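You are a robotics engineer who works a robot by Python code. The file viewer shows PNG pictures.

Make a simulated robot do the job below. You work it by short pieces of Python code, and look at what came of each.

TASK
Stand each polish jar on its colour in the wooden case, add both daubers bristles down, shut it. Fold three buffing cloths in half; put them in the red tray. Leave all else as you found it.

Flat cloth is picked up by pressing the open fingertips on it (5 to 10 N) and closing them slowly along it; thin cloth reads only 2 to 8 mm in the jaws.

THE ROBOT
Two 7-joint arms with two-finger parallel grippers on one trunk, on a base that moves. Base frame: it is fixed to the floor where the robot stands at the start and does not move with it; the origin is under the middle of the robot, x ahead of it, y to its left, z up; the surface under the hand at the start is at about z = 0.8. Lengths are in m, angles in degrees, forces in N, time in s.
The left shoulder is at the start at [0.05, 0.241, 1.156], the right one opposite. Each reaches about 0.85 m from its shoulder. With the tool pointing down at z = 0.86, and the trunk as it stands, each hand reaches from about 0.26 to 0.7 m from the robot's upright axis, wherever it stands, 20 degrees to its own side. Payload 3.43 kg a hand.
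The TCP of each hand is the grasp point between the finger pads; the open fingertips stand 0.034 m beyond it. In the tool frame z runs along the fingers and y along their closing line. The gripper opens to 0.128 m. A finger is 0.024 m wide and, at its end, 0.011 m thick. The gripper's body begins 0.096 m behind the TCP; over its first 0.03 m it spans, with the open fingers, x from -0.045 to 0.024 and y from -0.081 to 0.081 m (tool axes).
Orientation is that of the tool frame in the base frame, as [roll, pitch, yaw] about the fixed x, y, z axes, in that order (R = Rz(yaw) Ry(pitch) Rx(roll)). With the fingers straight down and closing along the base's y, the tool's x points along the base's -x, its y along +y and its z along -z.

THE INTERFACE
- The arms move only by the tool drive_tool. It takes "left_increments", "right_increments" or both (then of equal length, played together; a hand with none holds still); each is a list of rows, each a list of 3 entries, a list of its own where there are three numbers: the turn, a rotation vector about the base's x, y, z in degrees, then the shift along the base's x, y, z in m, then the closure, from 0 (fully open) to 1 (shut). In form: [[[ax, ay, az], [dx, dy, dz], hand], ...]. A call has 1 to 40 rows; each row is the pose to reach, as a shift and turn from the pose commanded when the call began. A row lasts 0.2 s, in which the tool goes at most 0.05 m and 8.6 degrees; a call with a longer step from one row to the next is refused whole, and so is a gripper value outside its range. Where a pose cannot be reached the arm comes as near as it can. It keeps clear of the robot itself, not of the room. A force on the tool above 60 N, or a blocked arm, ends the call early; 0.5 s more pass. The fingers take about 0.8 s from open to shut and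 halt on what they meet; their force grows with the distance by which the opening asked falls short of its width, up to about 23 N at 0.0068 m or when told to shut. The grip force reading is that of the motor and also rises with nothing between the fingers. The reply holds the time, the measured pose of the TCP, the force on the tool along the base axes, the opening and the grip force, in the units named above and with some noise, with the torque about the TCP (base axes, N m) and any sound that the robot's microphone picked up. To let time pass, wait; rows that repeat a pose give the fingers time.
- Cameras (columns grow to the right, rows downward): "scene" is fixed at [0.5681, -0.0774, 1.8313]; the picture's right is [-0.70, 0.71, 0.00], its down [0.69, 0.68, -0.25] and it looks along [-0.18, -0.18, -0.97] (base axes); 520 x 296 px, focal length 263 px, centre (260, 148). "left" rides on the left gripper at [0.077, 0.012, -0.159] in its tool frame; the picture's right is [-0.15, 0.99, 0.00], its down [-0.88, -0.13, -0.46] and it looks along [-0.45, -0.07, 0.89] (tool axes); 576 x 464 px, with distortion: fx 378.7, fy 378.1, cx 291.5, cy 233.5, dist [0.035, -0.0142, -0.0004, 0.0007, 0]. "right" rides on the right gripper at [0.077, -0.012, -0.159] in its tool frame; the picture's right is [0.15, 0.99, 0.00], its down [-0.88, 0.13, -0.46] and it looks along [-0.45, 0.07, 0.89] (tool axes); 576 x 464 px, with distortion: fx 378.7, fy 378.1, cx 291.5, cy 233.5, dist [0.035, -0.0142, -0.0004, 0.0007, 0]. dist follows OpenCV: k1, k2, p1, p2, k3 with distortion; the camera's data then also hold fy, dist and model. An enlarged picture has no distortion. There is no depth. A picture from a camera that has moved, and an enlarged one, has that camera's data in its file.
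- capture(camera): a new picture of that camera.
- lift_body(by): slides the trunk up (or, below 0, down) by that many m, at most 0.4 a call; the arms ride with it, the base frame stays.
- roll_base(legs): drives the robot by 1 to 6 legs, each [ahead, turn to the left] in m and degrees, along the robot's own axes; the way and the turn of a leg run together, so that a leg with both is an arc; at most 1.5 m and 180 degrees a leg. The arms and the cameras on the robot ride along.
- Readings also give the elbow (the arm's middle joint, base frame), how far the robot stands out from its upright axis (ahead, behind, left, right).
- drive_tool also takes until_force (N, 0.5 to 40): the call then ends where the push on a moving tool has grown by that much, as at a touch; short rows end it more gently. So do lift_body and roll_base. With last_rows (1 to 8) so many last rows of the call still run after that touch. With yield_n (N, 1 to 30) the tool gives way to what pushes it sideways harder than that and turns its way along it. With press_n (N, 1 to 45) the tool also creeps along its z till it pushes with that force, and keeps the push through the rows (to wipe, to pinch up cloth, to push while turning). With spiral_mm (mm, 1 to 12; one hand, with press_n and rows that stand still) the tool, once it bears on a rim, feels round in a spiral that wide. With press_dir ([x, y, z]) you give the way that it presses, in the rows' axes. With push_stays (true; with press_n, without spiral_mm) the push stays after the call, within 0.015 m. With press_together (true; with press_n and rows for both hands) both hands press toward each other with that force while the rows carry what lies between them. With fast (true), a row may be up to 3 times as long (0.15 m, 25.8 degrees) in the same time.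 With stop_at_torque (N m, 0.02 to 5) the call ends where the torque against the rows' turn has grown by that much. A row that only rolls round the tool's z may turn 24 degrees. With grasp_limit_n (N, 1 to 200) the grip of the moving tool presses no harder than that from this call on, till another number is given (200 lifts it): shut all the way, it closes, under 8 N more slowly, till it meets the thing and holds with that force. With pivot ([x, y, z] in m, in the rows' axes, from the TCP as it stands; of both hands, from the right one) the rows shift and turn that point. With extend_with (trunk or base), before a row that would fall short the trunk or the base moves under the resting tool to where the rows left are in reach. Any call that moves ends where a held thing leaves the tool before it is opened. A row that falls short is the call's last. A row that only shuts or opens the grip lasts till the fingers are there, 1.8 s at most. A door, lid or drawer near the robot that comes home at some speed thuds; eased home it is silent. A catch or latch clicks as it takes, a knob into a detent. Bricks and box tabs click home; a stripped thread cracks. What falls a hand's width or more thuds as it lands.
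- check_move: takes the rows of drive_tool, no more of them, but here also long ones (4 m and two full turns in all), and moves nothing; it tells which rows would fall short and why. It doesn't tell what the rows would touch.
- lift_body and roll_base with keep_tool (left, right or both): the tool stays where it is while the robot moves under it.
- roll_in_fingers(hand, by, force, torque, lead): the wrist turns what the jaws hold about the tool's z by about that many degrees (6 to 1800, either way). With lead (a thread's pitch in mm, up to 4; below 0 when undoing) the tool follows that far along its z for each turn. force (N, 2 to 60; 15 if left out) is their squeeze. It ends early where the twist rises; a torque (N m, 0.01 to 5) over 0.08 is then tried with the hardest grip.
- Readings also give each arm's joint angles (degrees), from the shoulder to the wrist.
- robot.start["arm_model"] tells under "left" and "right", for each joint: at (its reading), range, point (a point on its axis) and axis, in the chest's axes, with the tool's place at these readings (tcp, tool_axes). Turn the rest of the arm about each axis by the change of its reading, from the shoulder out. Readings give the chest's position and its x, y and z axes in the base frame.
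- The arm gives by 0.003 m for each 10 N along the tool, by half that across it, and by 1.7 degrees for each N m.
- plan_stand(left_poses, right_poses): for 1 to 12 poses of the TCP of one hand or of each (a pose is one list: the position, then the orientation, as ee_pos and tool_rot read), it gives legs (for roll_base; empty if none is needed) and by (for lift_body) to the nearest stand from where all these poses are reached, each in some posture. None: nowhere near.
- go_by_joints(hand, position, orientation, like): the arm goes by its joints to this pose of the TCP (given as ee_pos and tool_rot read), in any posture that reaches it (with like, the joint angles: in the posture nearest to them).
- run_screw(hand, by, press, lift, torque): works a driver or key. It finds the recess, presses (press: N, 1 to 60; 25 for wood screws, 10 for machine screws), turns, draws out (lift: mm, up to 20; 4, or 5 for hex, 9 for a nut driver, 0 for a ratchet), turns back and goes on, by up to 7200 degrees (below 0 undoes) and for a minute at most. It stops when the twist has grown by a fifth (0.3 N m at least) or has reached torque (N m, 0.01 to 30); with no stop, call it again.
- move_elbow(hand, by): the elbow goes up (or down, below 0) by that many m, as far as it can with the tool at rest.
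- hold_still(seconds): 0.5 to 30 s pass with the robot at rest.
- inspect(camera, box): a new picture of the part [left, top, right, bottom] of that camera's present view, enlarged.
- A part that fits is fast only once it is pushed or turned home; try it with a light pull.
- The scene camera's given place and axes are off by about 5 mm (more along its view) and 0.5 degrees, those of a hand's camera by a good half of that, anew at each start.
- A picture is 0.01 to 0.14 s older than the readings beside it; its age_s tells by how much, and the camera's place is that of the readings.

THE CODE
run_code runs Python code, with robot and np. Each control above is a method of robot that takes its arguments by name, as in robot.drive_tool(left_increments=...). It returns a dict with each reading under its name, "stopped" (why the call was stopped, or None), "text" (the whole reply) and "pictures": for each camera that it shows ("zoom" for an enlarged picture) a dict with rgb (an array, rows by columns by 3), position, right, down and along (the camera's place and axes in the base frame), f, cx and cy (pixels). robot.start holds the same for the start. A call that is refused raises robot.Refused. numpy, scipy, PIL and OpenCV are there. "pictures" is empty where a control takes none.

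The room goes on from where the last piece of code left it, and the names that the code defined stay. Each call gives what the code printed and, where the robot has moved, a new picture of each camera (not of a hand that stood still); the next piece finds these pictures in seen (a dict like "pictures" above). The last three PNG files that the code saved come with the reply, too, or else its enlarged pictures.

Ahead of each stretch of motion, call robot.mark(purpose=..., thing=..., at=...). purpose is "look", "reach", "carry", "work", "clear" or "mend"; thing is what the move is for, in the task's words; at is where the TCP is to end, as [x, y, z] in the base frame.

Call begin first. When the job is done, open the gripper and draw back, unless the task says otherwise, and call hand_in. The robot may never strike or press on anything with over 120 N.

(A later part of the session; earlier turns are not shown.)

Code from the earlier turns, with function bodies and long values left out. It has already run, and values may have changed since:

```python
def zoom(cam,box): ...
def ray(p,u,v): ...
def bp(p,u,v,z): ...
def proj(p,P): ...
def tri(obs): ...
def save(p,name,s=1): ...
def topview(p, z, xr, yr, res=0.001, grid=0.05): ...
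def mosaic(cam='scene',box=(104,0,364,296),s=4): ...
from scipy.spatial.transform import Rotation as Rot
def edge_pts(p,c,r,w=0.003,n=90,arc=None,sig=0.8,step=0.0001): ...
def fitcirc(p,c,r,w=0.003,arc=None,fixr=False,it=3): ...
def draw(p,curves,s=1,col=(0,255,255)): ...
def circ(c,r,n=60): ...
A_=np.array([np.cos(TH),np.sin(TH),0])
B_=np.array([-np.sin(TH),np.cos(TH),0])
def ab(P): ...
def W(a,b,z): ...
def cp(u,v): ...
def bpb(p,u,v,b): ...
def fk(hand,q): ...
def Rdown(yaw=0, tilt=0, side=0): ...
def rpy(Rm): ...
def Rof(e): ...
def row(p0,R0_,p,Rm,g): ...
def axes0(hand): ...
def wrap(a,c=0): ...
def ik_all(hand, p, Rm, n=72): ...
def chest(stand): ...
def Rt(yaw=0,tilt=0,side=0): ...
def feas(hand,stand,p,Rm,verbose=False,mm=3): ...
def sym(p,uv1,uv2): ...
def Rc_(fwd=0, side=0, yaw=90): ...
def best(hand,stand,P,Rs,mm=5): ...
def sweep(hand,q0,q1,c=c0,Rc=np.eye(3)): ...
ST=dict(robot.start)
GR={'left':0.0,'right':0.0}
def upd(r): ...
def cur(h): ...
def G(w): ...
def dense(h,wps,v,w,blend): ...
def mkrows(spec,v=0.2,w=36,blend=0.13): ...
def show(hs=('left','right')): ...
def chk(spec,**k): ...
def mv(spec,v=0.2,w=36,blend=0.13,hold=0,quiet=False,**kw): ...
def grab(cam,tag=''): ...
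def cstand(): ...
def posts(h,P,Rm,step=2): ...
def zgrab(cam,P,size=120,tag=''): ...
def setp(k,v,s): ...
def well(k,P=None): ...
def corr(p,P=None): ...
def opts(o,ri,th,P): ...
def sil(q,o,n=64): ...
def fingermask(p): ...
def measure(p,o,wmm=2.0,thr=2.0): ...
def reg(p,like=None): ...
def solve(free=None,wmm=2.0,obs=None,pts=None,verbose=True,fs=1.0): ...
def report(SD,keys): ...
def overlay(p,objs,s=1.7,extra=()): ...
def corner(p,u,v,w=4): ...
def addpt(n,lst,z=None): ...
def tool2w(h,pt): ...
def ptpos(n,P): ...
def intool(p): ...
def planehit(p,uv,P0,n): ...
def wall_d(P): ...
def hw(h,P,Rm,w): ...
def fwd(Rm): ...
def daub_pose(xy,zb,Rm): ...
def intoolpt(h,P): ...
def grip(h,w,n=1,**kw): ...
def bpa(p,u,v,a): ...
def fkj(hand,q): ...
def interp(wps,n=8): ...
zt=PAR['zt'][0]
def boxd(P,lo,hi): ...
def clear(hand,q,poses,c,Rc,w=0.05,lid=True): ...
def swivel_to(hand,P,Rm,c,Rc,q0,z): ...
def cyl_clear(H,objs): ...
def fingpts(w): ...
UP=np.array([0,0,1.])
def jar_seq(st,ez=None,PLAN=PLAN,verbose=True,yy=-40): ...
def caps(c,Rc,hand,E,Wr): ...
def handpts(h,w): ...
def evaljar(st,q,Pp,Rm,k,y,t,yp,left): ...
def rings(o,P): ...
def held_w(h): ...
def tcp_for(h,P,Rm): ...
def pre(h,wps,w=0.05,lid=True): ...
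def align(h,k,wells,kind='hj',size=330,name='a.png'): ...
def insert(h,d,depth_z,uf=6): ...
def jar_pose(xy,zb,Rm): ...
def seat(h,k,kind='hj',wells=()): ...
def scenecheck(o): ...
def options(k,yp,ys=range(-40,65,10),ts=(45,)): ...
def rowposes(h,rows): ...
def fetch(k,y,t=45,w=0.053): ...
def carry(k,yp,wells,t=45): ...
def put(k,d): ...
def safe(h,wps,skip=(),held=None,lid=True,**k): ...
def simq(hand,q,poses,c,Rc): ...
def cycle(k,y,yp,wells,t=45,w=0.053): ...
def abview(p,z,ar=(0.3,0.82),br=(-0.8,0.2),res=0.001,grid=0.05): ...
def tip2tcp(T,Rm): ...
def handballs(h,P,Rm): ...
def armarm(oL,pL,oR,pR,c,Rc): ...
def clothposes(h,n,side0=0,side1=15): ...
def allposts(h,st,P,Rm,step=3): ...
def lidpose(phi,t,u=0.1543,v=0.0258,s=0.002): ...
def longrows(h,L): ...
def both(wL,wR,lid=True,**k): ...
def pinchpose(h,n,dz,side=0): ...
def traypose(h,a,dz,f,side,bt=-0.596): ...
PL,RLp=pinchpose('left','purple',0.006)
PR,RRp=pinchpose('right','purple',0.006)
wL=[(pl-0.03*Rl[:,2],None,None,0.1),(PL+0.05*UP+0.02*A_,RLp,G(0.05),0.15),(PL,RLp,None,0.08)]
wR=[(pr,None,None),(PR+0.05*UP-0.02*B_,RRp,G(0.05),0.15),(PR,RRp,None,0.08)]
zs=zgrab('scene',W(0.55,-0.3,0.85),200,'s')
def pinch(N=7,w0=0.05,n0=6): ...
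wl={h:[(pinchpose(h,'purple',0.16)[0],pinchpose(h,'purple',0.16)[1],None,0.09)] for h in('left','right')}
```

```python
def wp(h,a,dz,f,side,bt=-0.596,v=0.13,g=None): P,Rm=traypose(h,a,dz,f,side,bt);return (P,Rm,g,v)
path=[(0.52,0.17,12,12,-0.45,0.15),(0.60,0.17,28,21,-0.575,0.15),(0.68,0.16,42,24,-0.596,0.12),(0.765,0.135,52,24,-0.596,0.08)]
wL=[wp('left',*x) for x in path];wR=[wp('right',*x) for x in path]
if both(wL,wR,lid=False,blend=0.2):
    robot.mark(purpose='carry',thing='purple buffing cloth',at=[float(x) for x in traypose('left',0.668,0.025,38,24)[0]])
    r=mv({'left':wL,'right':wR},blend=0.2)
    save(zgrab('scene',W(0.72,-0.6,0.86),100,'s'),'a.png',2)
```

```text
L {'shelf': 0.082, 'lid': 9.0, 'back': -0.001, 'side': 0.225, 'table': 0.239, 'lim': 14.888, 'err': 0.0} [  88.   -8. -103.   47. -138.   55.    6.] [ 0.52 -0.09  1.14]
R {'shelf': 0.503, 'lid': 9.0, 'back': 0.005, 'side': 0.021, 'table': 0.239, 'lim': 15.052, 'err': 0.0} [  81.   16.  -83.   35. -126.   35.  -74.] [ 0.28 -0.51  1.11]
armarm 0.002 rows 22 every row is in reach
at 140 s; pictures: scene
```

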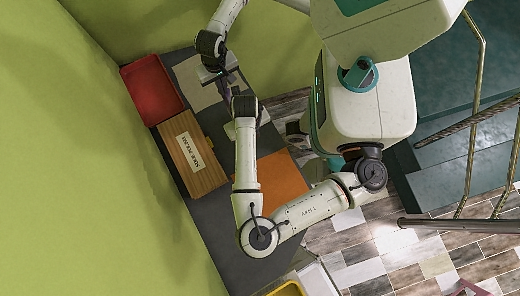

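```python
def both(wL,wR,lid=False,gw=0.004,**k):
    c,Rc=cstand();rows=mkrows({'left':wL,'right':wR},**k)
    pL=[(a,b) for a,b,_ in rowposes('left',rows['left_increments'])];pR=[(a,b) for a,b,_ in rowposes('right',rows['right_increments'])]
    oL,mL=clear('left',ST['left_joint angles'],pL,c,Rc,gw,lid);oR,mR=clear('right',ST['right_joint angles'],pR,c,Rc,gw,lid)
    aa=armarm(oL,pL,oR,pR,c,Rc)
    print('L',mL,oL[-1][0].round(0),ab(oL[-1][1]).round(2));print('R',mR,oR[-1][0].round(0),ab(oR[-1][1]).round(2));t=robot.check_move(**rows)['text'];print('armarm',aa,'rows',len(pL),t[:400])
    print('R elbow wall',[round(float(wall_d(x[1])[0]),2) for x in oR[::2]],'hand',[round(float(wall_d(hw('right',*p,gw)).min()),3) for p in pR[::2]])
    return 'short' not in t and aa>-0.004 and mR['side']>0.012 and mL['shelf']>0.01 and min(mL['back'],mR['back'])>0.002
if both(wL,wR,blend=0.2):
    robot.mark(purpose='carry',thing='purple buffing cloth',at=[float(x) for x in traypose('left',0.668,0.025,38,24)[0]])
    r=mv({'left':wL,'right':wR},blend=0.2)
    save(zgrab('scene',W(0.72,-0.6,0.86),100,'s'),'a.png',2)
```

```text
L {'shelf': 0.082, 'lid': 9.0, 'back': 0.014, 'side': 0.225, 'table': 0.239, 'lim': 14.888, 'err': 0.0} [  88.   -8. -103.   47. -138.   55.    6.] [ 0.52 -0.09  1.14]
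R {'shelf': 0.503, 'lid': 9.0, 'back': 0.019, 'side': 0.021, 'table': 0.239, 'lim': 15.052, 'err': 0.0} [  81.   16.  -83.   35. -126.   35.  -74.] [ 0.28 -0.51  1.11]
armarm 0.002 rows 22 every row is in reach
R elbow wall [0.12, 0.1, 0.09, 0.08, 0.08, 0.08, 0.08, 0.1, 0.12, 0.14, 0.17] hand [0.287, 0.252, 0.205, 0.16, 0.119, 0.082, 0.062, 0.059, 0.063, 0.069, 0.074]
t 144.5 stopped None base [0.1078, -0.104, -45.2] chest z 1.1559
  left ab [ 0.7438 -0.4806  0.9554] rot [-125.7, -14.3, -125.2] F [-1.7, -3.0, -2.5] w 0.0023 22.8 q [91.3, -9.3, -110.6, 45.8, -131.1, 52.0, 7.8] elb [ 0.52 -0.1   1.16] wall 0.63
  right ab [ 0.7374 -0.6849  0.9557] rot [125.5, 14.4, 54.9] F [-1.1, 4.3, 0.3] w 0.0023 22.9 q [80.9, 16.2, -81.5, 35.4, -127.4, 35.2, -73.7] elb [ 0.28 -0.51  1.11] wall 0.17
  >> ["left joints allow a turn about the tool's z of: [190.0, -180.0]", "right joints allow a turn about the tool's z of: [270.0, -100.0]"]
at 145 s; pictures: scene, right, left, a.png
```

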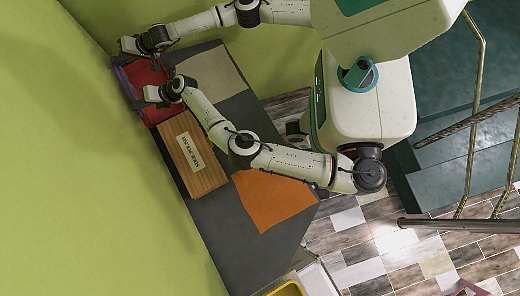

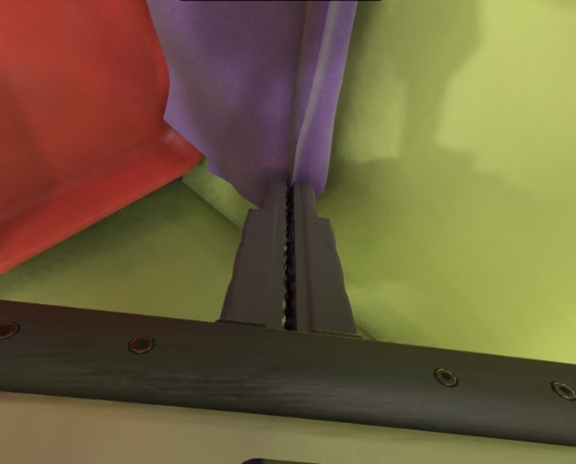

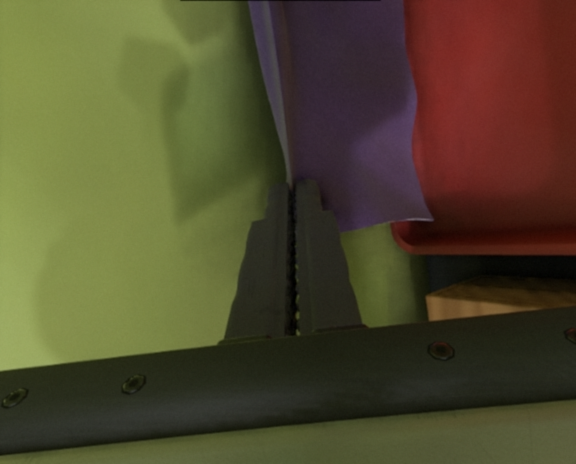

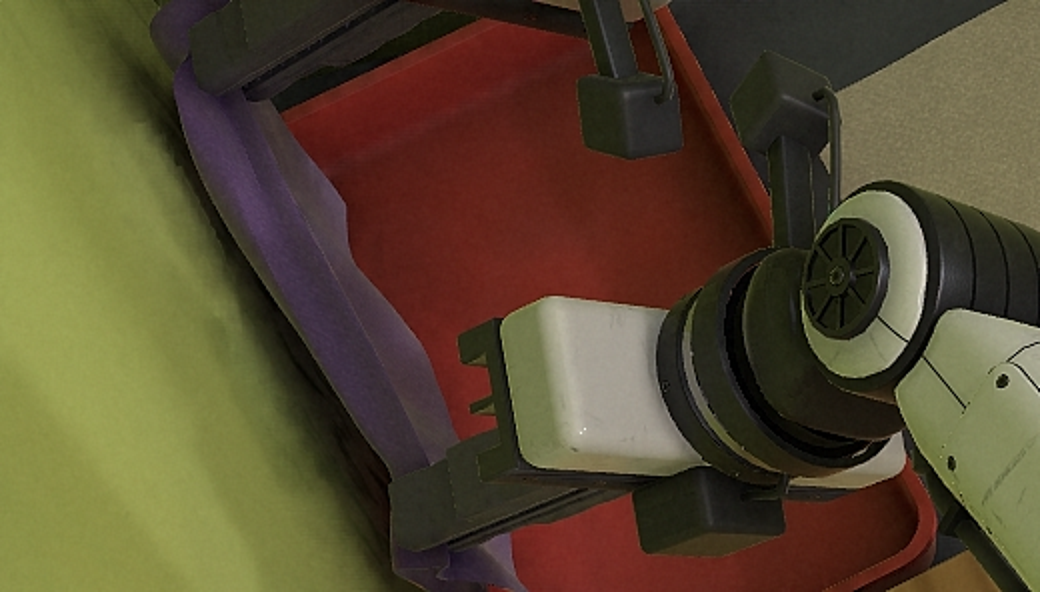

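```python
zs=zgrab('scene',W(0.75,-0.6,0.86),110,'s');pl_=grab('left','hang');pr_=grab('right','hang')
qs,ql,qr=corr(zs),corr(pl_),corr(pr_)
for z in(0.82,0.83,0.84,0.85):
    print(z,'L cam',[ab(bp(ql,*uv,z))[:2].round(3) for uv in((433,220),(414,150),(417,100),(405,30))],'R cam',[ab(bp(qr,*uv,z))[:2].round(3) for uv in((165,118),(168,70),(147,5),(207,165))])
save(abview(qs,0.83,(0.58,0.86),(-0.85,-0.4),0.0005,0.02),'a.png')
save(abview(ql,0.83,(0.58,0.86),(-0.85,-0.4),0.0005,0.02),'b.png');save(abview(qr,0.83,(0.58,0.86),(-0.85,-0.4),0.0005,0.02),'c.png')
```

```text
0.82 L cam [array([ 0.77 , -0.471]), array([ 0.779, -0.523]), array([ 0.771, -0.557]), array([ 0.774, -0.607])] R cam [array([ 0.77 , -0.715]), array([ 0.777, -0.682]), array([ 0.769, -0.643]), array([ 0.804, -0.776])]
0.83 L cam [array([ 0.763, -0.472]), array([ 0.771, -0.522]), array([ 0.764, -0.554]), array([ 0.767, -0.602])] R cam [array([ 0.763, -0.706]), array([ 0.77 , -0.676]), array([ 0.763, -0.639]), array([ 0.796, -0.765])]
0.84 L cam [array([ 0.756, -0.472]), array([ 0.764, -0.52 ]), array([ 0.757, -0.551]), array([ 0.76 , -0.597])] R cam [array([ 0.757, -0.698]), array([ 0.763, -0.669]), array([ 0.756, -0.634]), array([ 0.788, -0.754])]
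0.85 L cam [array([ 0.749, -0.473]), array([ 0.756, -0.519]), array([ 0.75 , -0.548]), array([ 0.752, -0.592])] R cam [array([ 0.75, -0.69]), array([ 0.757, -0.663]), array([ 0.75 , -0.629]), array([ 0.779, -0.742])]
at 145 s; pictures: a.png, b.png, c.png
```

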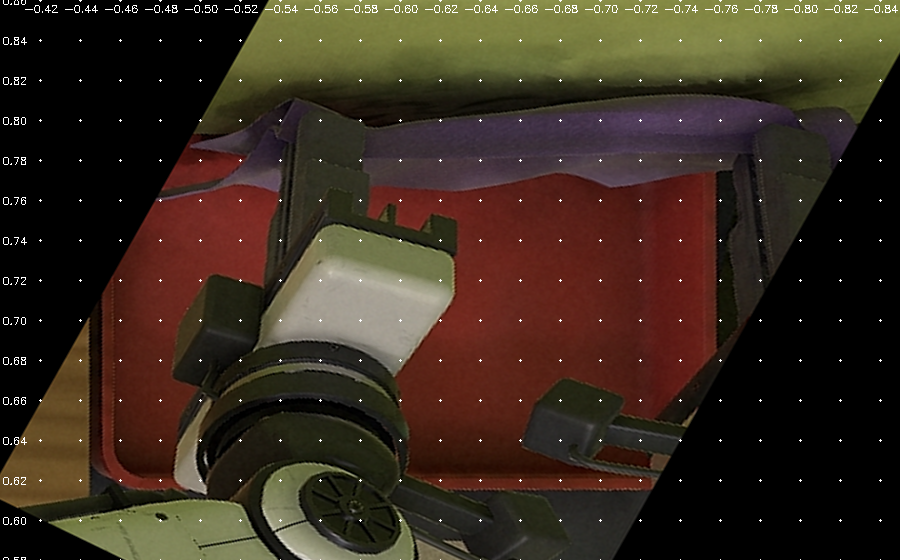

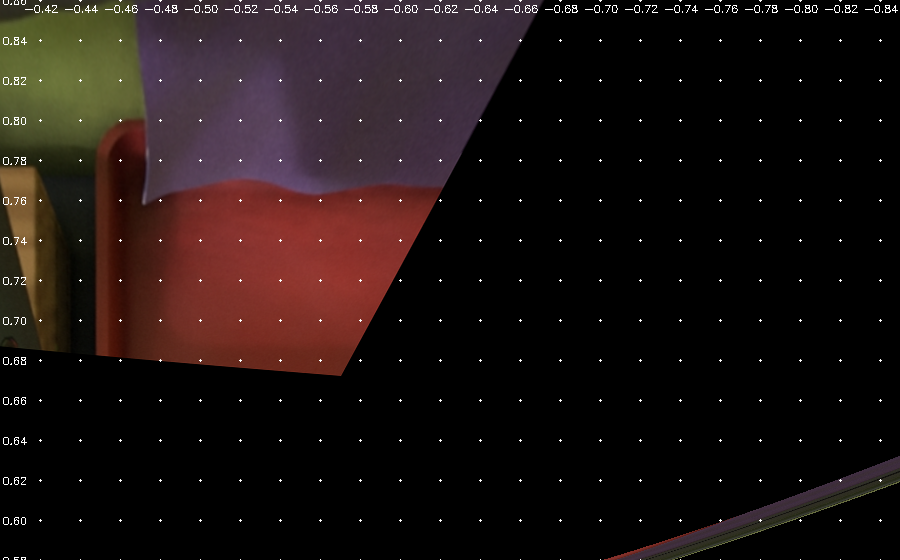

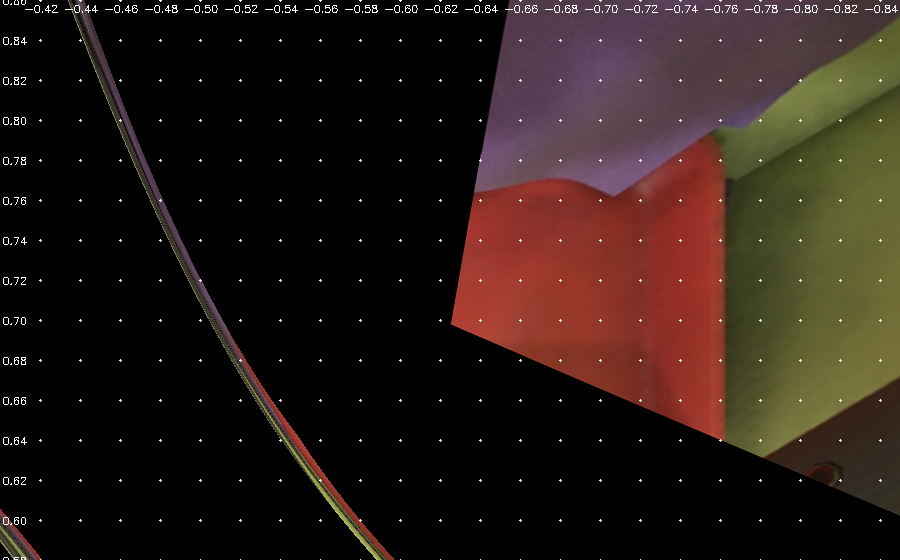

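```python
def laypath(st=0.0): return [(0.763,0.108+st,52,24,-0.597,0.06),(0.738,0.097+st,50,24,-0.597,0.06),(0.708,0.072+st,46,24,-0.597,0.06),(0.683,0.046+st,42,24,-0.597,0.06),(0.664,0.026+st,40,24,-0.597,0.05)]
wL=[wp('left',*x) for x in laypath()];wR=[wp('right',*x) for x in laypath()]
if both(wL,wR):
    r=mv({'left':wL,'right':wR})
    save(zgrab('scene',W(0.70,-0.6,0.82),100,'s'),'a.png',2)
```

```text
L {'shelf': 0.193, 'lid': 9.0, 'back': 0.013, 'side': 0.222, 'table': 0.167, 'lim': 14.376, 'err': 0.0} [  73.   -9.  -91.   54. -149.   62.    9.] [ 0.51 -0.09  1.07]
R {'shelf': 0.666, 'lid': 9.0, 'back': 0.019, 'side': 0.055, 'table': 0.167, 'lim': 30.09, 'err': 0.0} [  74.   31.  -86.   58. -134.   43.  -65.] [ 0.21 -0.56  1.08]
armarm 0.036 rows 15 every row is in reach
R elbow wall [0.17, 0.17, 0.15, 0.14, 0.13, 0.12, 0.11, 0.11] hand [0.074, 0.073, 0.069, 0.065, 0.061, 0.058, 0.055, 0.053]
t 148.1 stopped None base [0.1078, -0.104, -45.2] chest z 1.1574
  left ab [ 0.6462 -0.4799  0.8508] rot [-136.9, -18.1, -121.8] F [-0.8, -6.7, 0.6] w 0.0023 22.8 q [84.1, -10.9, -112.6, 54.6, -132.3, 54.6, 21.1] elb [ 0.51 -0.1   1.12] wall 0.62
  right ab [ 0.6424 -0.6846  0.8512] rot [137.2, 18.2, 58.2] F [0.1, 4.8, 1.9] w 0.0023 22.5 q [73.5, 30.8, -86.6, 58.4, -134.6, 43.1, -64.2] elb [ 0.21 -0.56  1.08] wall 0.11
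  >> ["left joints allow a turn about the tool's z of: [140.0, -170.0]", "right joints allow a turn about the tool's z of: [260.0, -120.0]"]
at 148 s; pictures: scene, right, left, a.png
```

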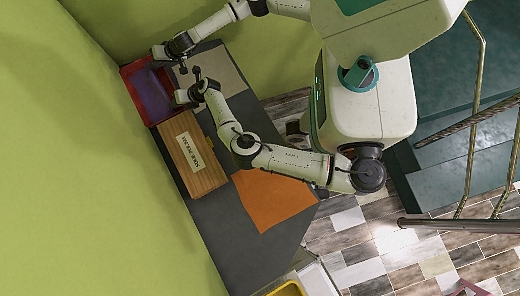

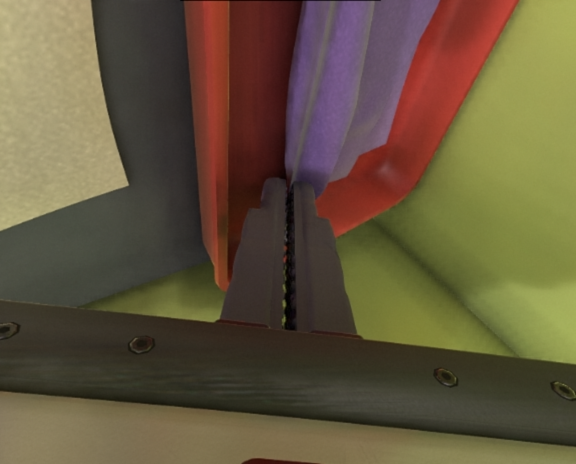

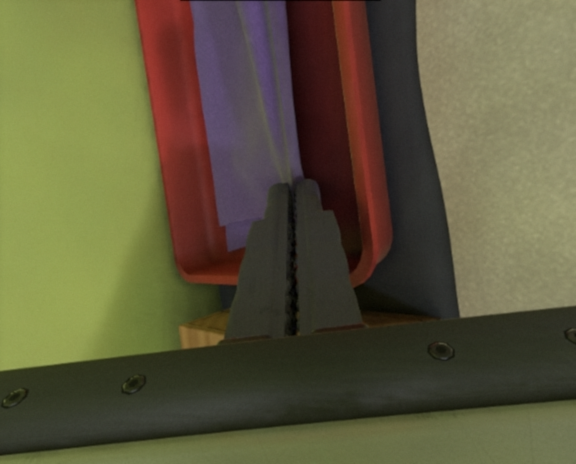

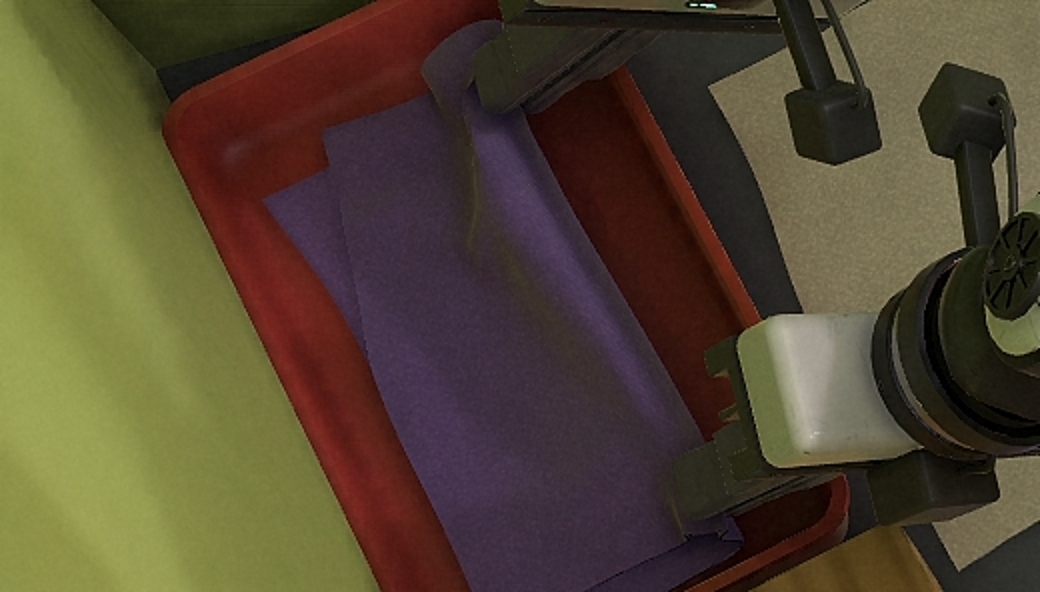

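```python
def release(w=0.014,back=0.045):
    rows=[[[0,0,0],[0,0,0],G(w)]]
    upd(robot.drive_tool(left_increments=rows,right_increments=rows));GR['left']=GR['right']=G(w)
    sp={}
    for h in('left','right'):
        p,Rm=cur(h);d=-Rm[:,2];d=d-0.6*(d@B_)*B_;d/=np.linalg.norm(d)
        sp[h]=[(p+back*d,None,None,0.06),(p+back*d+0.02*UP+0.035*B_,None,None,0.08)]
    return sp
robot.mark(purpose='clear',thing='purple buffing cloth',at=[float(x) for x in cur('left')[0]-0.045*cur('left')[1][:,2]])
sp=release()
if both(sp['left'],sp['right'],gw=0.014):
    r=mv(sp)
zs=zgrab('scene',W(0.70,-0.6,0.82),110,'s');save(zs,'a.png',2);save(abview(corr(zs),zt+0.006,(0.58,0.82),(-0.8,-0.4),0.0004,0.02),'b.png')
```

```text
L {'shelf': 0.172, 'lid': 9.0, 'back': 0.113, 'side': 0.223, 'table': 0.17, 'lim': 14.42, 'err': 0.0} [  83.    1.  -97.   78. -141.   72.   20.] [ 0.55 -0.05  1.12]
R {'shelf': 0.666, 'lid': 9.0, 'back': 0.117, 'side': 0.027, 'table': 0.171, 'lim': 27.085, 'err': 0.0} [  77.   39.  -86.   79. -137.   56.  -56.] [ 0.18 -0.58  1.1 ]
armarm 0.039 rows 8 every row is in reach
R elbow wall [0.11, 0.09, 0.08, 0.08] hand [0.052, 0.053, 0.06, 0.083]
t 151.2 stopped None base [0.1078, -0.104, -45.2] chest z 1.1574
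  left ab [ 0.618  -0.4368  0.9057] rot [-137.4, -18.1, -121.7] F [-1.7, -3.8, 0.1] w 0.0144 0.0 q [92.7, -1.4, -109.9, 77.9, -131.9, 64.7, 27.8] elb [ 0.54 -0.06  1.16] wall 0.67
  right ab [ 0.6137 -0.6426  0.9056] rot [137.7, 18.1, 58.4] F [-2.1, -1.8, 0.8] w 0.0142 0.1 q [77.3, 38.5, -85.6, 79.0, -137.0, 55.9, -56.6] elb [ 0.18 -0.58  1.1 ] wall 0.08
  >> ["left joints allow a turn about the tool's z of: [170.0, -170.0]", "right joints allow a turn about the tool's z of: [260.0, -140.0]"]
at 151 s; pictures: scene, right, left, a.png, b.png
```

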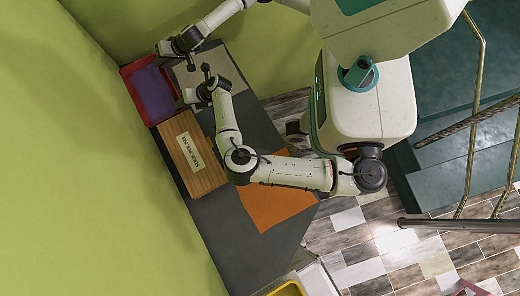

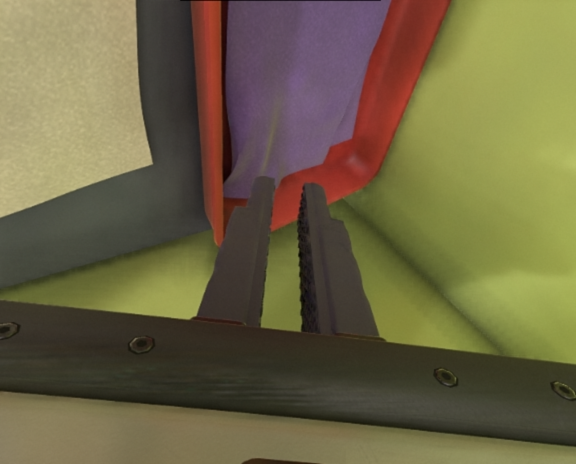

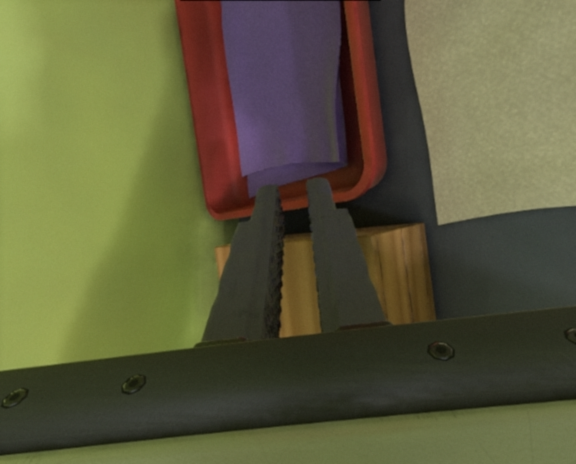

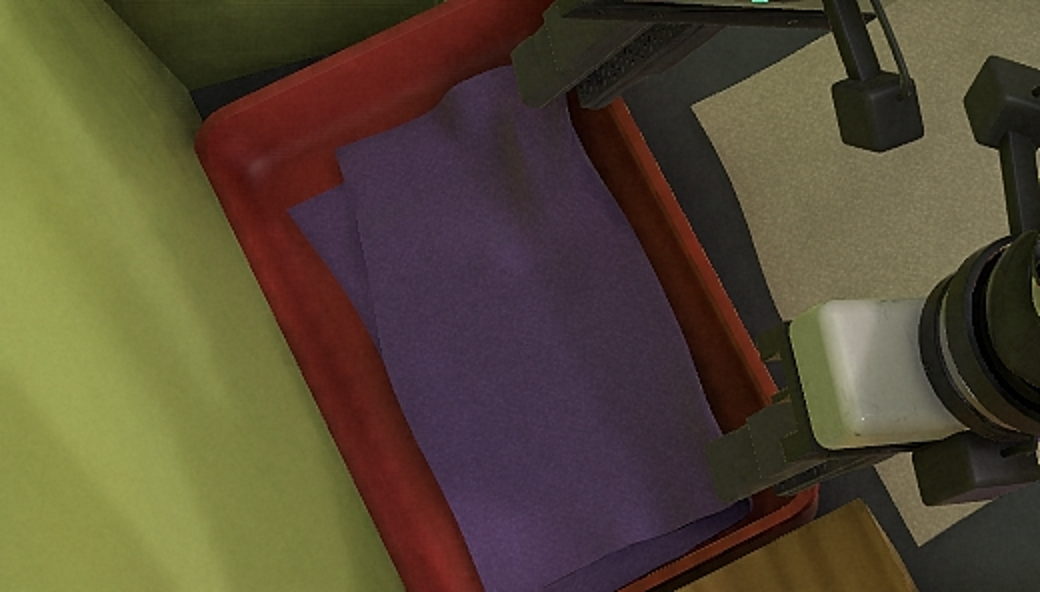

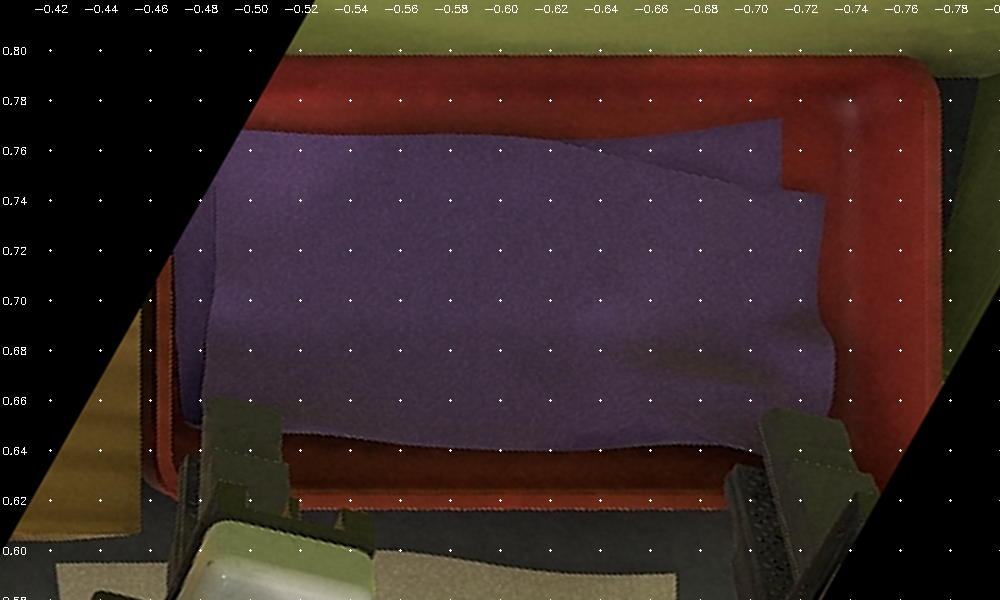

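```python
Rs=Rc_(44,24,-90);cpt=np.array([0.012,-0.011,0.033])
print('lowest point check',(Rs@cpt).round(4),min((Rs@np.array([x,y,0.033]))[2] for x in(-.012,.012) for y in(-.011,.011)))
Ps=W(0.726,-0.7185,zt+0.009)-Rs@cpt
wR=[(Ps+0.03*UP+0.008*B_-0.01*A_,Rs,1.0,0.12),(Ps,Rs,None,0.05)]
if safe('right',wR,lid=False) or True:
    c,Rc=cstand();o,m=clear('right',ST['right_joint angles'],interp([cur('right'),(Ps,Rs),(Ps+0.027*A_,Rs)]),c,Rc,0.002,False);print(m)
    robot.mark(purpose='mend',thing='purple buffing cloth',at=[float(x) for x in Ps+0.026*A_])
    mv({'right':wR})
    zs=zgrab('scene',W(0.73,-0.7,0.82),70,'s');save(zs,'a.png',2);save(zgrab('right',tool2w('right',[0,0,0.034]),220,'p'),'b.png',1.5)
```

```text
lowest point check [ 0.0151 -0.0068 -0.0328] -0.03283816137682572
sim {'shelf': 0.649, 'lid': 9.0, 'back': 0.033, 'side': 0.029, 'table': 0.151, 'lim': 3.059, 'err': 0.008, 'nb': (0.236, 0.263)} [  74.    6.  -81.    8. -109.   27. -101.] rows 10
{'shelf': 0.649, 'lid': 9.0, 'back': 0.023, 'side': 0.034, 'table': 0.151, 'lim': 5.575, 'err': 0.03}
t 153.2 stopped None base [0.1078, -0.104, -45.2] chest z 1.1574
  right ab [ 0.7045 -0.7128  0.853 ] rot [133.3, 17.0, 57.2] F [-0.8, -0.3, 3.5] w 0.0 18.4 q [74.6, 7.7, -77.9, 12.1, -114.1, 28.8, -98.3] elb [ 0.3  -0.47  1.08] wall 0.22
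  >> ['right hand out of reach, approached as far as the arm can: row 9 (row 9: the arm is stretched; short by 0.008 m and 0.0 degrees)', "right joints allow a turn about the tool's z of: [280.0, -70.0]"]
at 153 s; pictures: scene, right, a.png, b.png
```

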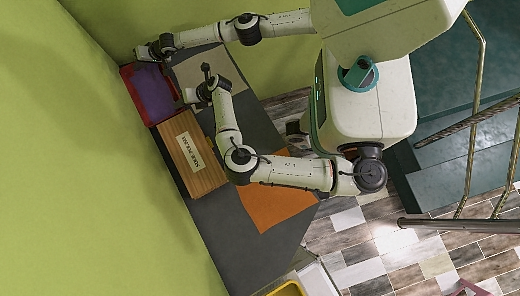

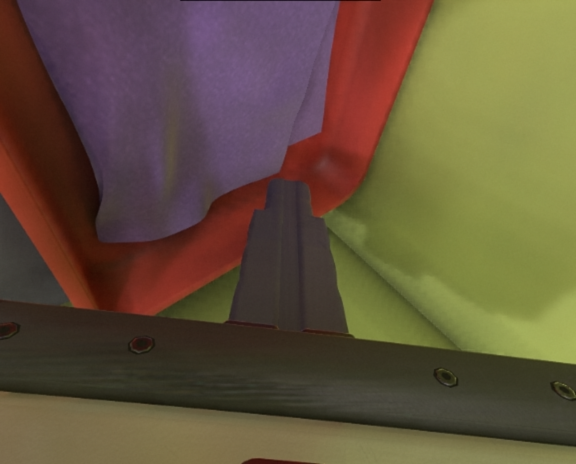

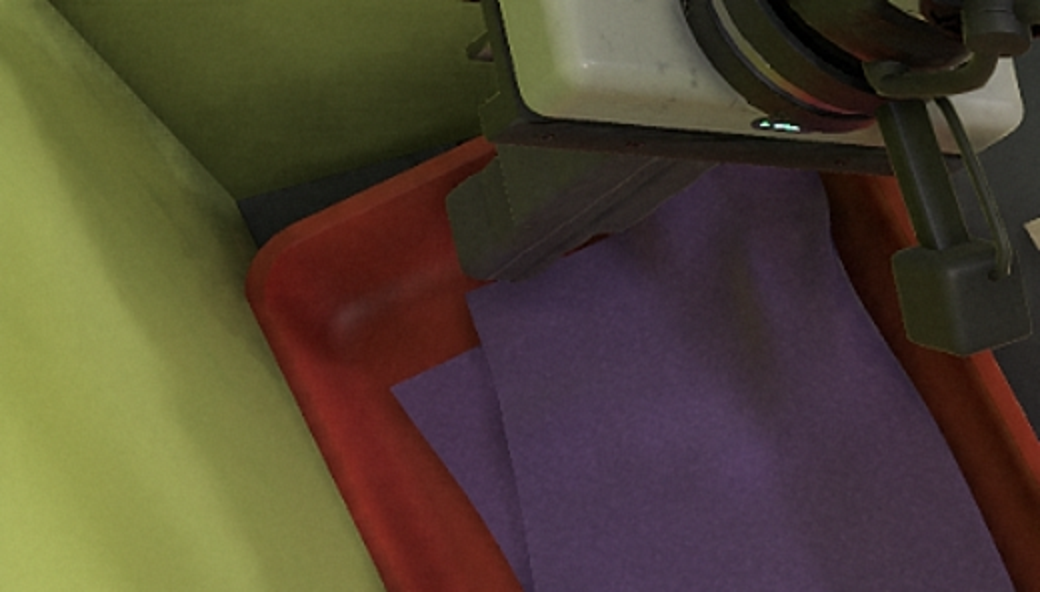

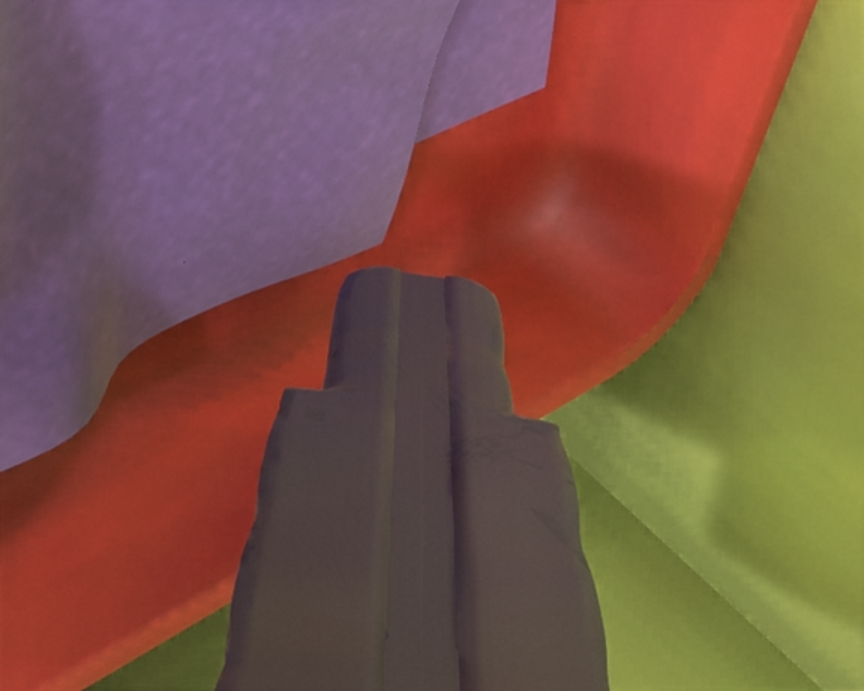

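```python
c,Rc=cstand();print(ab(c),ST['robot x, y, heading'])
def turned(dh): return Rot.from_euler('z',dh,degrees=True).as_matrix()
OFF={'left':0.1025,'right':-0.1025};AM_={'left':0.469,'right':0.4615}
for dh in(18,22,28):
    Tm=turned(dh);print('== turn',dh)
    # left ride pose
    Rl2=Rc_(10,5,90);Pl2=tip2tcp(W(0.56,-0.08,zt+0.19),Rl2);Pl1=c+Tm.T@(Pl2-c);Rl1=Tm.T@Rl2
    o,m=clear('left',ST['left_joint angles'],interp([cur('left'),(Pl1,Rl1)]),c,Rc,0.05,False);q=o[-1][0];print('L ride',ab(Pl1).round(2),m['shelf'],m['lim'],ab(o[-1][1]).round(2))
    print('   in turn',[clear('left',q,[(c+turned(s*dh)@(Pl1-c),turned(s*dh)@Rl1)],c,turned(s*dh)@Rc,0.05,False)[1]['shelf'] for s in np.linspace(0,1,6)])
    o,m=clear('left',q,interp([(Pl2,Rl2),pinchpose('left','orange',0.15),pinchpose('left','orange',0.002),pinchpose('left','orange',0.17)],5),c,Tm@Rc,0.05,False);print('L orange',m,o[9][0].round(0),ab(o[9][1]).round(2),ab(o[-1][1]).round(2))
    q=np.array(ST['right_joint angles']);Pu=Ps+0.035*UP-0.012*A_
    for s in np.linspace(0,1,6): q=simq('right',q,[(Pu,Rs)],c,turned(s*dh)@Rc)[-1][0]
    Rm1=Rc_(25,8,-90)
    L=[(Pu,Rs),(Ps,Rs),(Ps+0.027*A_,Rs),(Ps+0.027*A_+0.05*UP+0.02*B_,Rs),(tip2tcp(W(0.72,-0.5,zt+0.11),Rm1),Rm1),(tip2tcp(W(0.64,-0.28,zt+0.11),Rc_(10,0,-90)),Rc_(10,0,-90)),pinchpose('right','orange',0.07),pinchpose('right','orange',0.002),pinchpose('right','orange',0.17)]
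    o,m=clear('right',q,interp(L,4),c,Tm@Rc,0.03,False);print('R',m,[round(float(wall_d(x[1])[0]),2) for x in o[1::2]],o[-5][0].round(0),o[7][0].round(0))
```

```text
[ 0.12598211 -0.0719952   1.1574    ] [0.1078, -0.104, -45.2]
== turn 18
L ride [ 0.53 -0.21  1.03] 0.088 26.491 [0.59 0.11 1.25]
   in turn [0.088, 0.073, 0.059, 0.052, 0.051, 0.056]
L orange {'shelf': 0.054, 'lid': 9.0, 'back': 0.189, 'side': 0.581, 'table': 0.224, 'lim': 4.977, 'err': 0.0} [  91.   64. -111.  136. -105.   76.   -4.] [0.43 0.39 1.15] [0.41 0.39 1.21]
R {'shelf': 0.23, 'lid': 9.0, 'back': 0.013, 'side': 0.035, 'table': 0.149, 'lim': 14.904, 'err': 0.0} [0.1, 0.1, 0.12, 0.13, 0.12, 0.11, 0.11, 0.14, 0.16, 0.21, 0.24, 0.31, 0.31, 0.31, 0.31, 0.31] [  77.    8.  -93.  104. -104.   88.   -5.] [  72.   44.  -88.   48. -129.   33.  -64.]
== turn 22
L ride [ 0.52 -0.24  1.03] 0.105 25.968 [0.58 0.08 1.25]
   in turn [0.105, 0.086, 0.068, 0.058, 0.054, 0.061]
L orange {'shelf': 0.058, 'lid': 9.0, 'back': 0.189, 'side': 0.581, 'table': 0.224, 'lim': 8.498, 'err': 0.0} [  90.   58. -110.  133. -103.   76.   -6.] [0.42 0.39 1.15] [0.4  0.39 1.22]
R {'shelf': 0.23, 'lid': 9.0, 'back': 0.013, 'side': 0.027, 'table': 0.149, 'lim': 14.903, 'err': 0.0} [0.09, 0.09, 0.11, 0.12, 0.11, 0.1, 0.11, 0.13, 0.16, 0.21, 0.24, 0.31, 0.31, 0.31, 0.31, 0.32] [  77.   12.  -93.  108. -104.   88.   -2.] [  71.   52.  -88.   55. -131.   33.  -59.]
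== turn 28
L ride [ 0.5  -0.28  1.03] 0.13 25.191 [0.58 0.04 1.25]
   in turn [0.13, 0.105, 0.082, 0.065, 0.059, 0.071]
L orange {'shelf': 0.064, 'lid': 9.0, 'back': 0.189, 'side': 0.581, 'table': 0.224, 'lim': 13.935, 'err': 0.0} [  90.   49. -108.  128. -101.   76.   -9.] [0.41 0.38 1.15] [0.39 0.39 1.23]
R {'shelf': 0.23, 'lid': 9.0, 'back': 0.013, 'side': 0.021, 'table': 0.149, 'lim': 14.9, 'err': 0.0} [0.08, 0.09, 0.1, 0.1, 0.1, 0.09, 0.1, 0.12, 0.15, 0.2, 0.24, 0.32, 0.31, 0.31, 0.32, 0.32] [  76.   19.  -92.  113. -105.   89.    3.] [  69.   64.  -89.   63. -134.   33.  -53.]
at 153 s; pictures: none, as the robot has not moved
```

```python
dh=19;Tm=turned(dh);Pl1=c+Tm.T@(Pl2-c);Rl1=Tm.T@Rl2;Pu=Ps+0.035*UP-0.012*A_+0.008*B_
wL=[(cur('left')[0]+0.04*UP+0.03*B_-0.01*A_,None,None,0.15),(Pl1,Rl1,G(0.05),0.18)];wR=[(Pu,Rs,None),(Pu,Rs,None)]
if both(wL,wR):
    robot.mark(purpose='reach',thing='orange buffing cloth',at=[float(x) for x in pinchpose('left','orange',0.005)[0]])
    r=mv({'left':wL,'right':wR})
    if not r['stopped']:
        r=upd(robot.roll_base(legs=[[0.0,float(dh)]],keep_tool='right'));show();print(r['text'].split('\n')[0],(cur('right')[0]-Pu).round(4))
```

```text
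L {'shelf': 0.092, 'lid': 9.0, 'back': 0.144, 'side': 0.264, 'table': 0.229, 'lim': 22.769, 'err': 0.0} [110.  30. -93. 112. -82.  85.   2.] [0.58 0.1  1.25]
R {'shelf': 0.664, 'lid': 9.0, 'back': 0.056, 'side': 0.046, 'table': 0.163, 'lim': 17.71, 'err': 0.0} [  76.   18.  -84.   32. -122.   35.  -81.] [ 0.27 -0.52  1.09]
armarm 0.073 rows 10 every row is in reach
R elbow wall [0.2, 0.17, 0.17, 0.17, 0.17] hand [0.04, 0.043, 0.043, 0.043, 0.043]
t 155.5 stopped None base [0.1078, -0.104, -45.2] chest z 1.1581
  left ab [ 0.5293 -0.2154  1.025 ] rot [-169.9, -5.0, -125.4] F [-2.0, -2.9, -0.7] w 0.049 0.0 q [109.6, 30.5, -93.2, 112.0, -82.1, 85.2, 1.9] elb [0.59 0.11 1.25] wall 0.84
  right ab [ 0.6976 -0.7078  0.8786] rot [133.4, 17.1, 57.1] F [-0.6, -0.3, 0.1] w 0.0 18.0 q [76.9, 17.7, -86.2, 32.3, -120.7, 34.2, -80.6] elb [ 0.27 -0.52  1.09] wall 0.17
  >> ["left joints allow a turn about the tool's z of: [170.0, -170.0]", "right joints allow a turn about the tool's z of: [270.0, -90.0]"]
t 159.0 stopped None base [0.1054, -0.1049, -26.4] chest z 1.1581
  left ab [ 0.5541 -0.0767  1.0247] rot [-170.1, -5.0, -106.2] F [-1.2, 0.1, -0.6] w 0.049 0.0 q [109.3, 30.4, -93.0, 111.8, -82.1, 85.5, 2.1] elb [0.5  0.24 1.25] wall 0.96
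  right ab [ 0.6967 -0.7086  0.879 ] rot [133.2, 17.2, 56.8] F [0.0, 0.0, 1.0] w 0.0 17.9 q [72.7, 57.7, -86.3, 69.3, -135.8, 40.4, -55.6] elb [ 0.26 -0.6   1.1 ] wall 0.09
t: 159.0 [-0.001  -0.0003  0.0004]
at 159 s; pictures: scene, right, left
```

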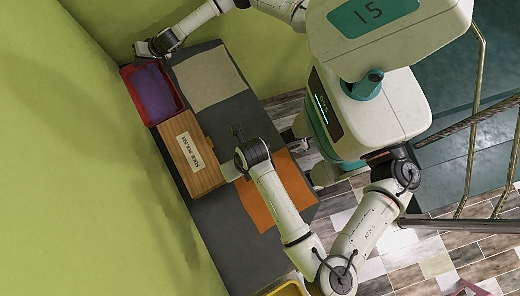

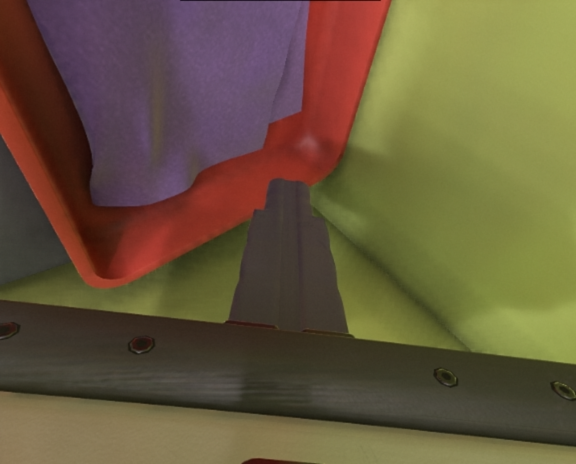

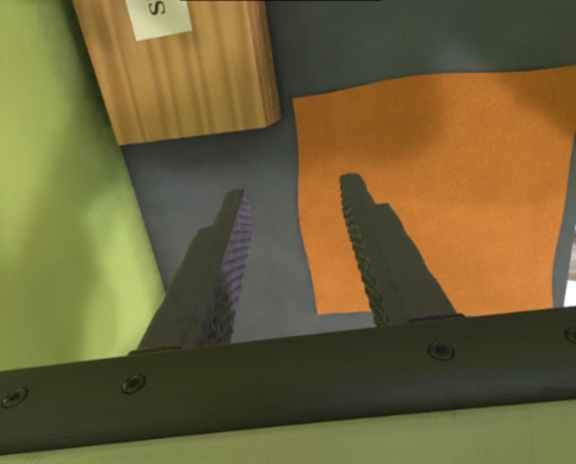

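```python
pr_=corr(grab('right','c'));zs=corr(zgrab('scene',W(0.73,-0.7,0.82),70,'s'))
print('upper',ab(bp(pr_,263,150,zt+0.005)).round(4),'lower',ab(bp(pr_,302,111,zt+0.005)).round(4),'edge',ab(bp(pr_,230,160,zt+0.005)).round(4))
up=ab(bp(pr_,263,150,zt+0.005))
Ps=W(up[0]-0.016,up[1]+0.0105,zt+0.008)-Rs@cpt
robot.mark(purpose='mend',thing='purple buffing cloth',at=[float(x) for x in Ps+0.026*A_])
r=mv({'right':[(Ps+0.012*UP,Rs,None,0.07),(Ps,Rs,None,0.04)]})
if not r['stopped'] and np.linalg.norm(cur('right')[0]-Ps)<0.003:
    rows=[[[0,0,0],[0,0,0],1.0]]*4+[[[0,0,0],[float(x) for x in 0.026*A_*(i+1)/7],1.0] for i in range(7)]
    r=upd(robot.drive_tool(right_increments=rows,press_n=3,press_dir=[0,0,-1]));show(('right',))
    print('tip',ab(tool2w('right',cpt)-[0,0,zt]).round(4))
    save(zgrab('scene',W(0.73,-0.7,0.82),70,'s'),'a.png',2);save(zgrab('right',tool2w('right',[0,0,0.034]),260,'p'),'b.png',1.5)
```

```text
upper [ 0.7432 -0.7343  0.8067] lower [ 0.7739 -0.7153  0.8067] edge [ 0.7171 -0.7309  0.8067]
t 160.7 stopped None base [0.1054, -0.1049, -26.4] chest z 1.1581
  right ab [ 0.7108 -0.7212  0.8425] rot [133.2, 17.2, 56.9] F [-1.0, 0.3, 3.4] w 0.0 18.8 q [69.7, 52.2, -86.7, 58.4, -134.4, 34.0, -58.1] elb [ 0.28 -0.58  1.09] wall 0.10
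  >> ["right joints allow a turn about the tool's z of: [270.0, -140.0]"]
t 163.2 stopped None base [0.1054, -0.1049, -26.4] chest z 1.1581
  right ab [ 0.7373 -0.7208  0.8404] rot [133.2, 17.2, 56.9] F [-2.2, -0.7, 2.3] w 0.0 18.4 q [70.6, 45.7, -86.6, 48.1, -129.6, 32.1, -64.2] elb [ 0.31 -0.56  1.08] wall 0.13
tip [ 0.7538 -0.7234  0.0059]
at 163 s; pictures: scene, right, a.png, b.png
```

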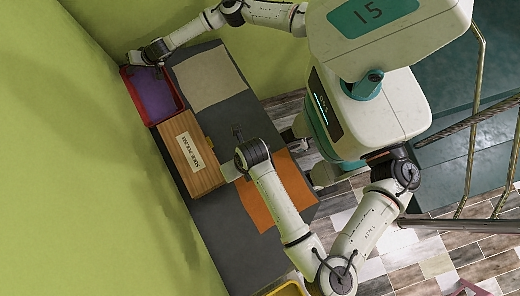

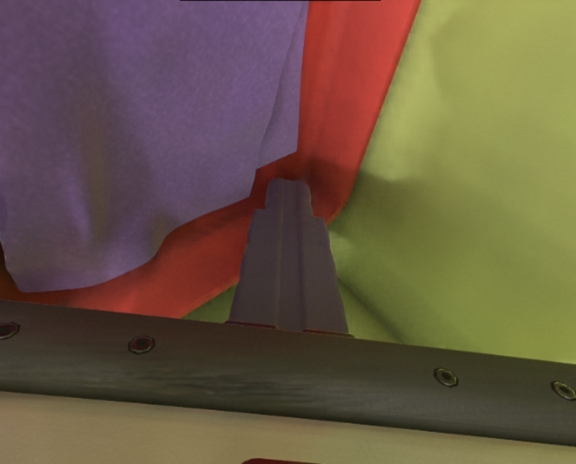

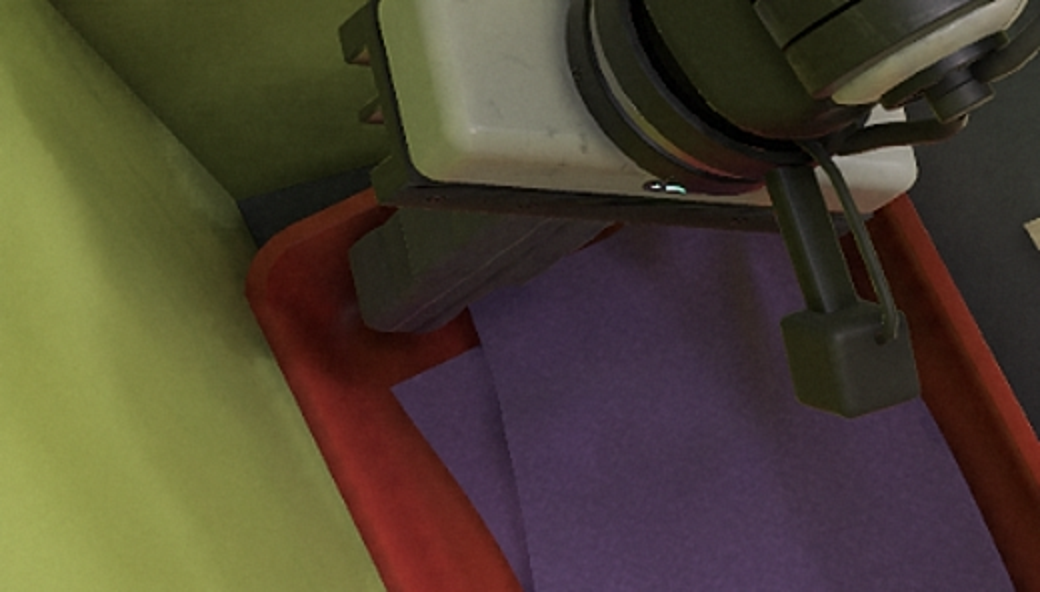

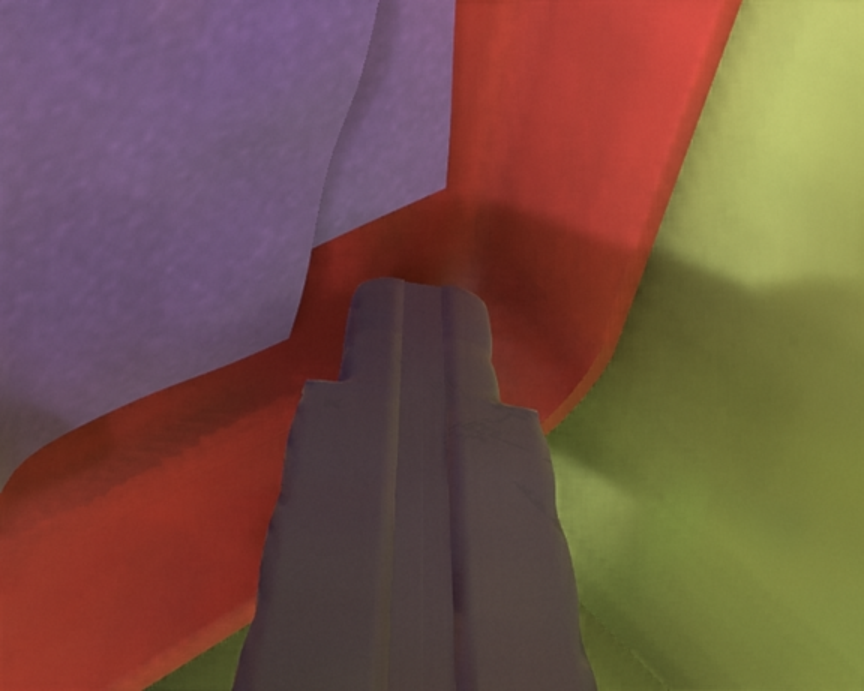

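```python
zc=zgrab('right',tool2w('right',[0,0,0.034]),260,'p');qc2=corr(zc);qn=corr(grab('right','c2'))
print('upper',ab(tri([(pr_,263,150),(qc2,290/1.5,338/1.5)])[0])-[0,0,zt],'lower',ab(tri([(pr_,302,111),(qc2,446/1.5,187/1.5)])[0])-[0,0,zt])
for z in(0.003,0.005,0.007): print(z,ab(bp(qc2,290/1.5,338/1.5,zt+z)).round(4),ab(bp(qc2,446/1.5,187/1.5,zt+z)).round(4),ab(bp(zs,467/2,294/2,zt+z)).round(4),ab(bp(zs,391/2,386/2,zt+z)).round(4))
print('tip corners',[ab(tool2w('right',[x,y,0.034])-[0,0,zt]).round(4) for x in(0.012,-0.012) for y in(-0.011,-0.005,0.011)])
print(ST['right_wrist_force'],ST['right_wrist_torque'])
```

```text
upper [ 0.74532569 -0.73708552  0.00219278] lower [ 0.77213454 -0.71396541  0.00617822]
0.003 [ 0.7443 -0.7357  0.8047] [ 0.7752 -0.7175  0.8047] [ 0.7421 -0.7321  0.8047] [ 0.7729 -0.7151  0.8047]
0.005 [ 0.7426 -0.733   0.8067] [ 0.773  -0.7151  0.8067] [ 0.7418 -0.7305  0.8067] [ 0.7725 -0.7136  0.8067]
0.007 [ 0.7409 -0.7303  0.8087] [ 0.7708 -0.7128  0.8087] [ 0.7414 -0.7289  0.8087] [ 0.7721 -0.712   0.8087]
tip corners [array([ 0.7545, -0.7238,  0.0052]), array([ 0.7588, -0.7238,  0.0094]), array([ 0.7703, -0.7238,  0.0205]), array([ 0.7476, -0.7457,  0.0123]), array([ 0.7519, -0.7457,  0.0165]), array([ 0.7634, -0.7457,  0.0276])]
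[-2.2, -0.7, 2.3] [0.1, -0.11, 0.56]
at 163 s; pictures: 375_zoom.png
```

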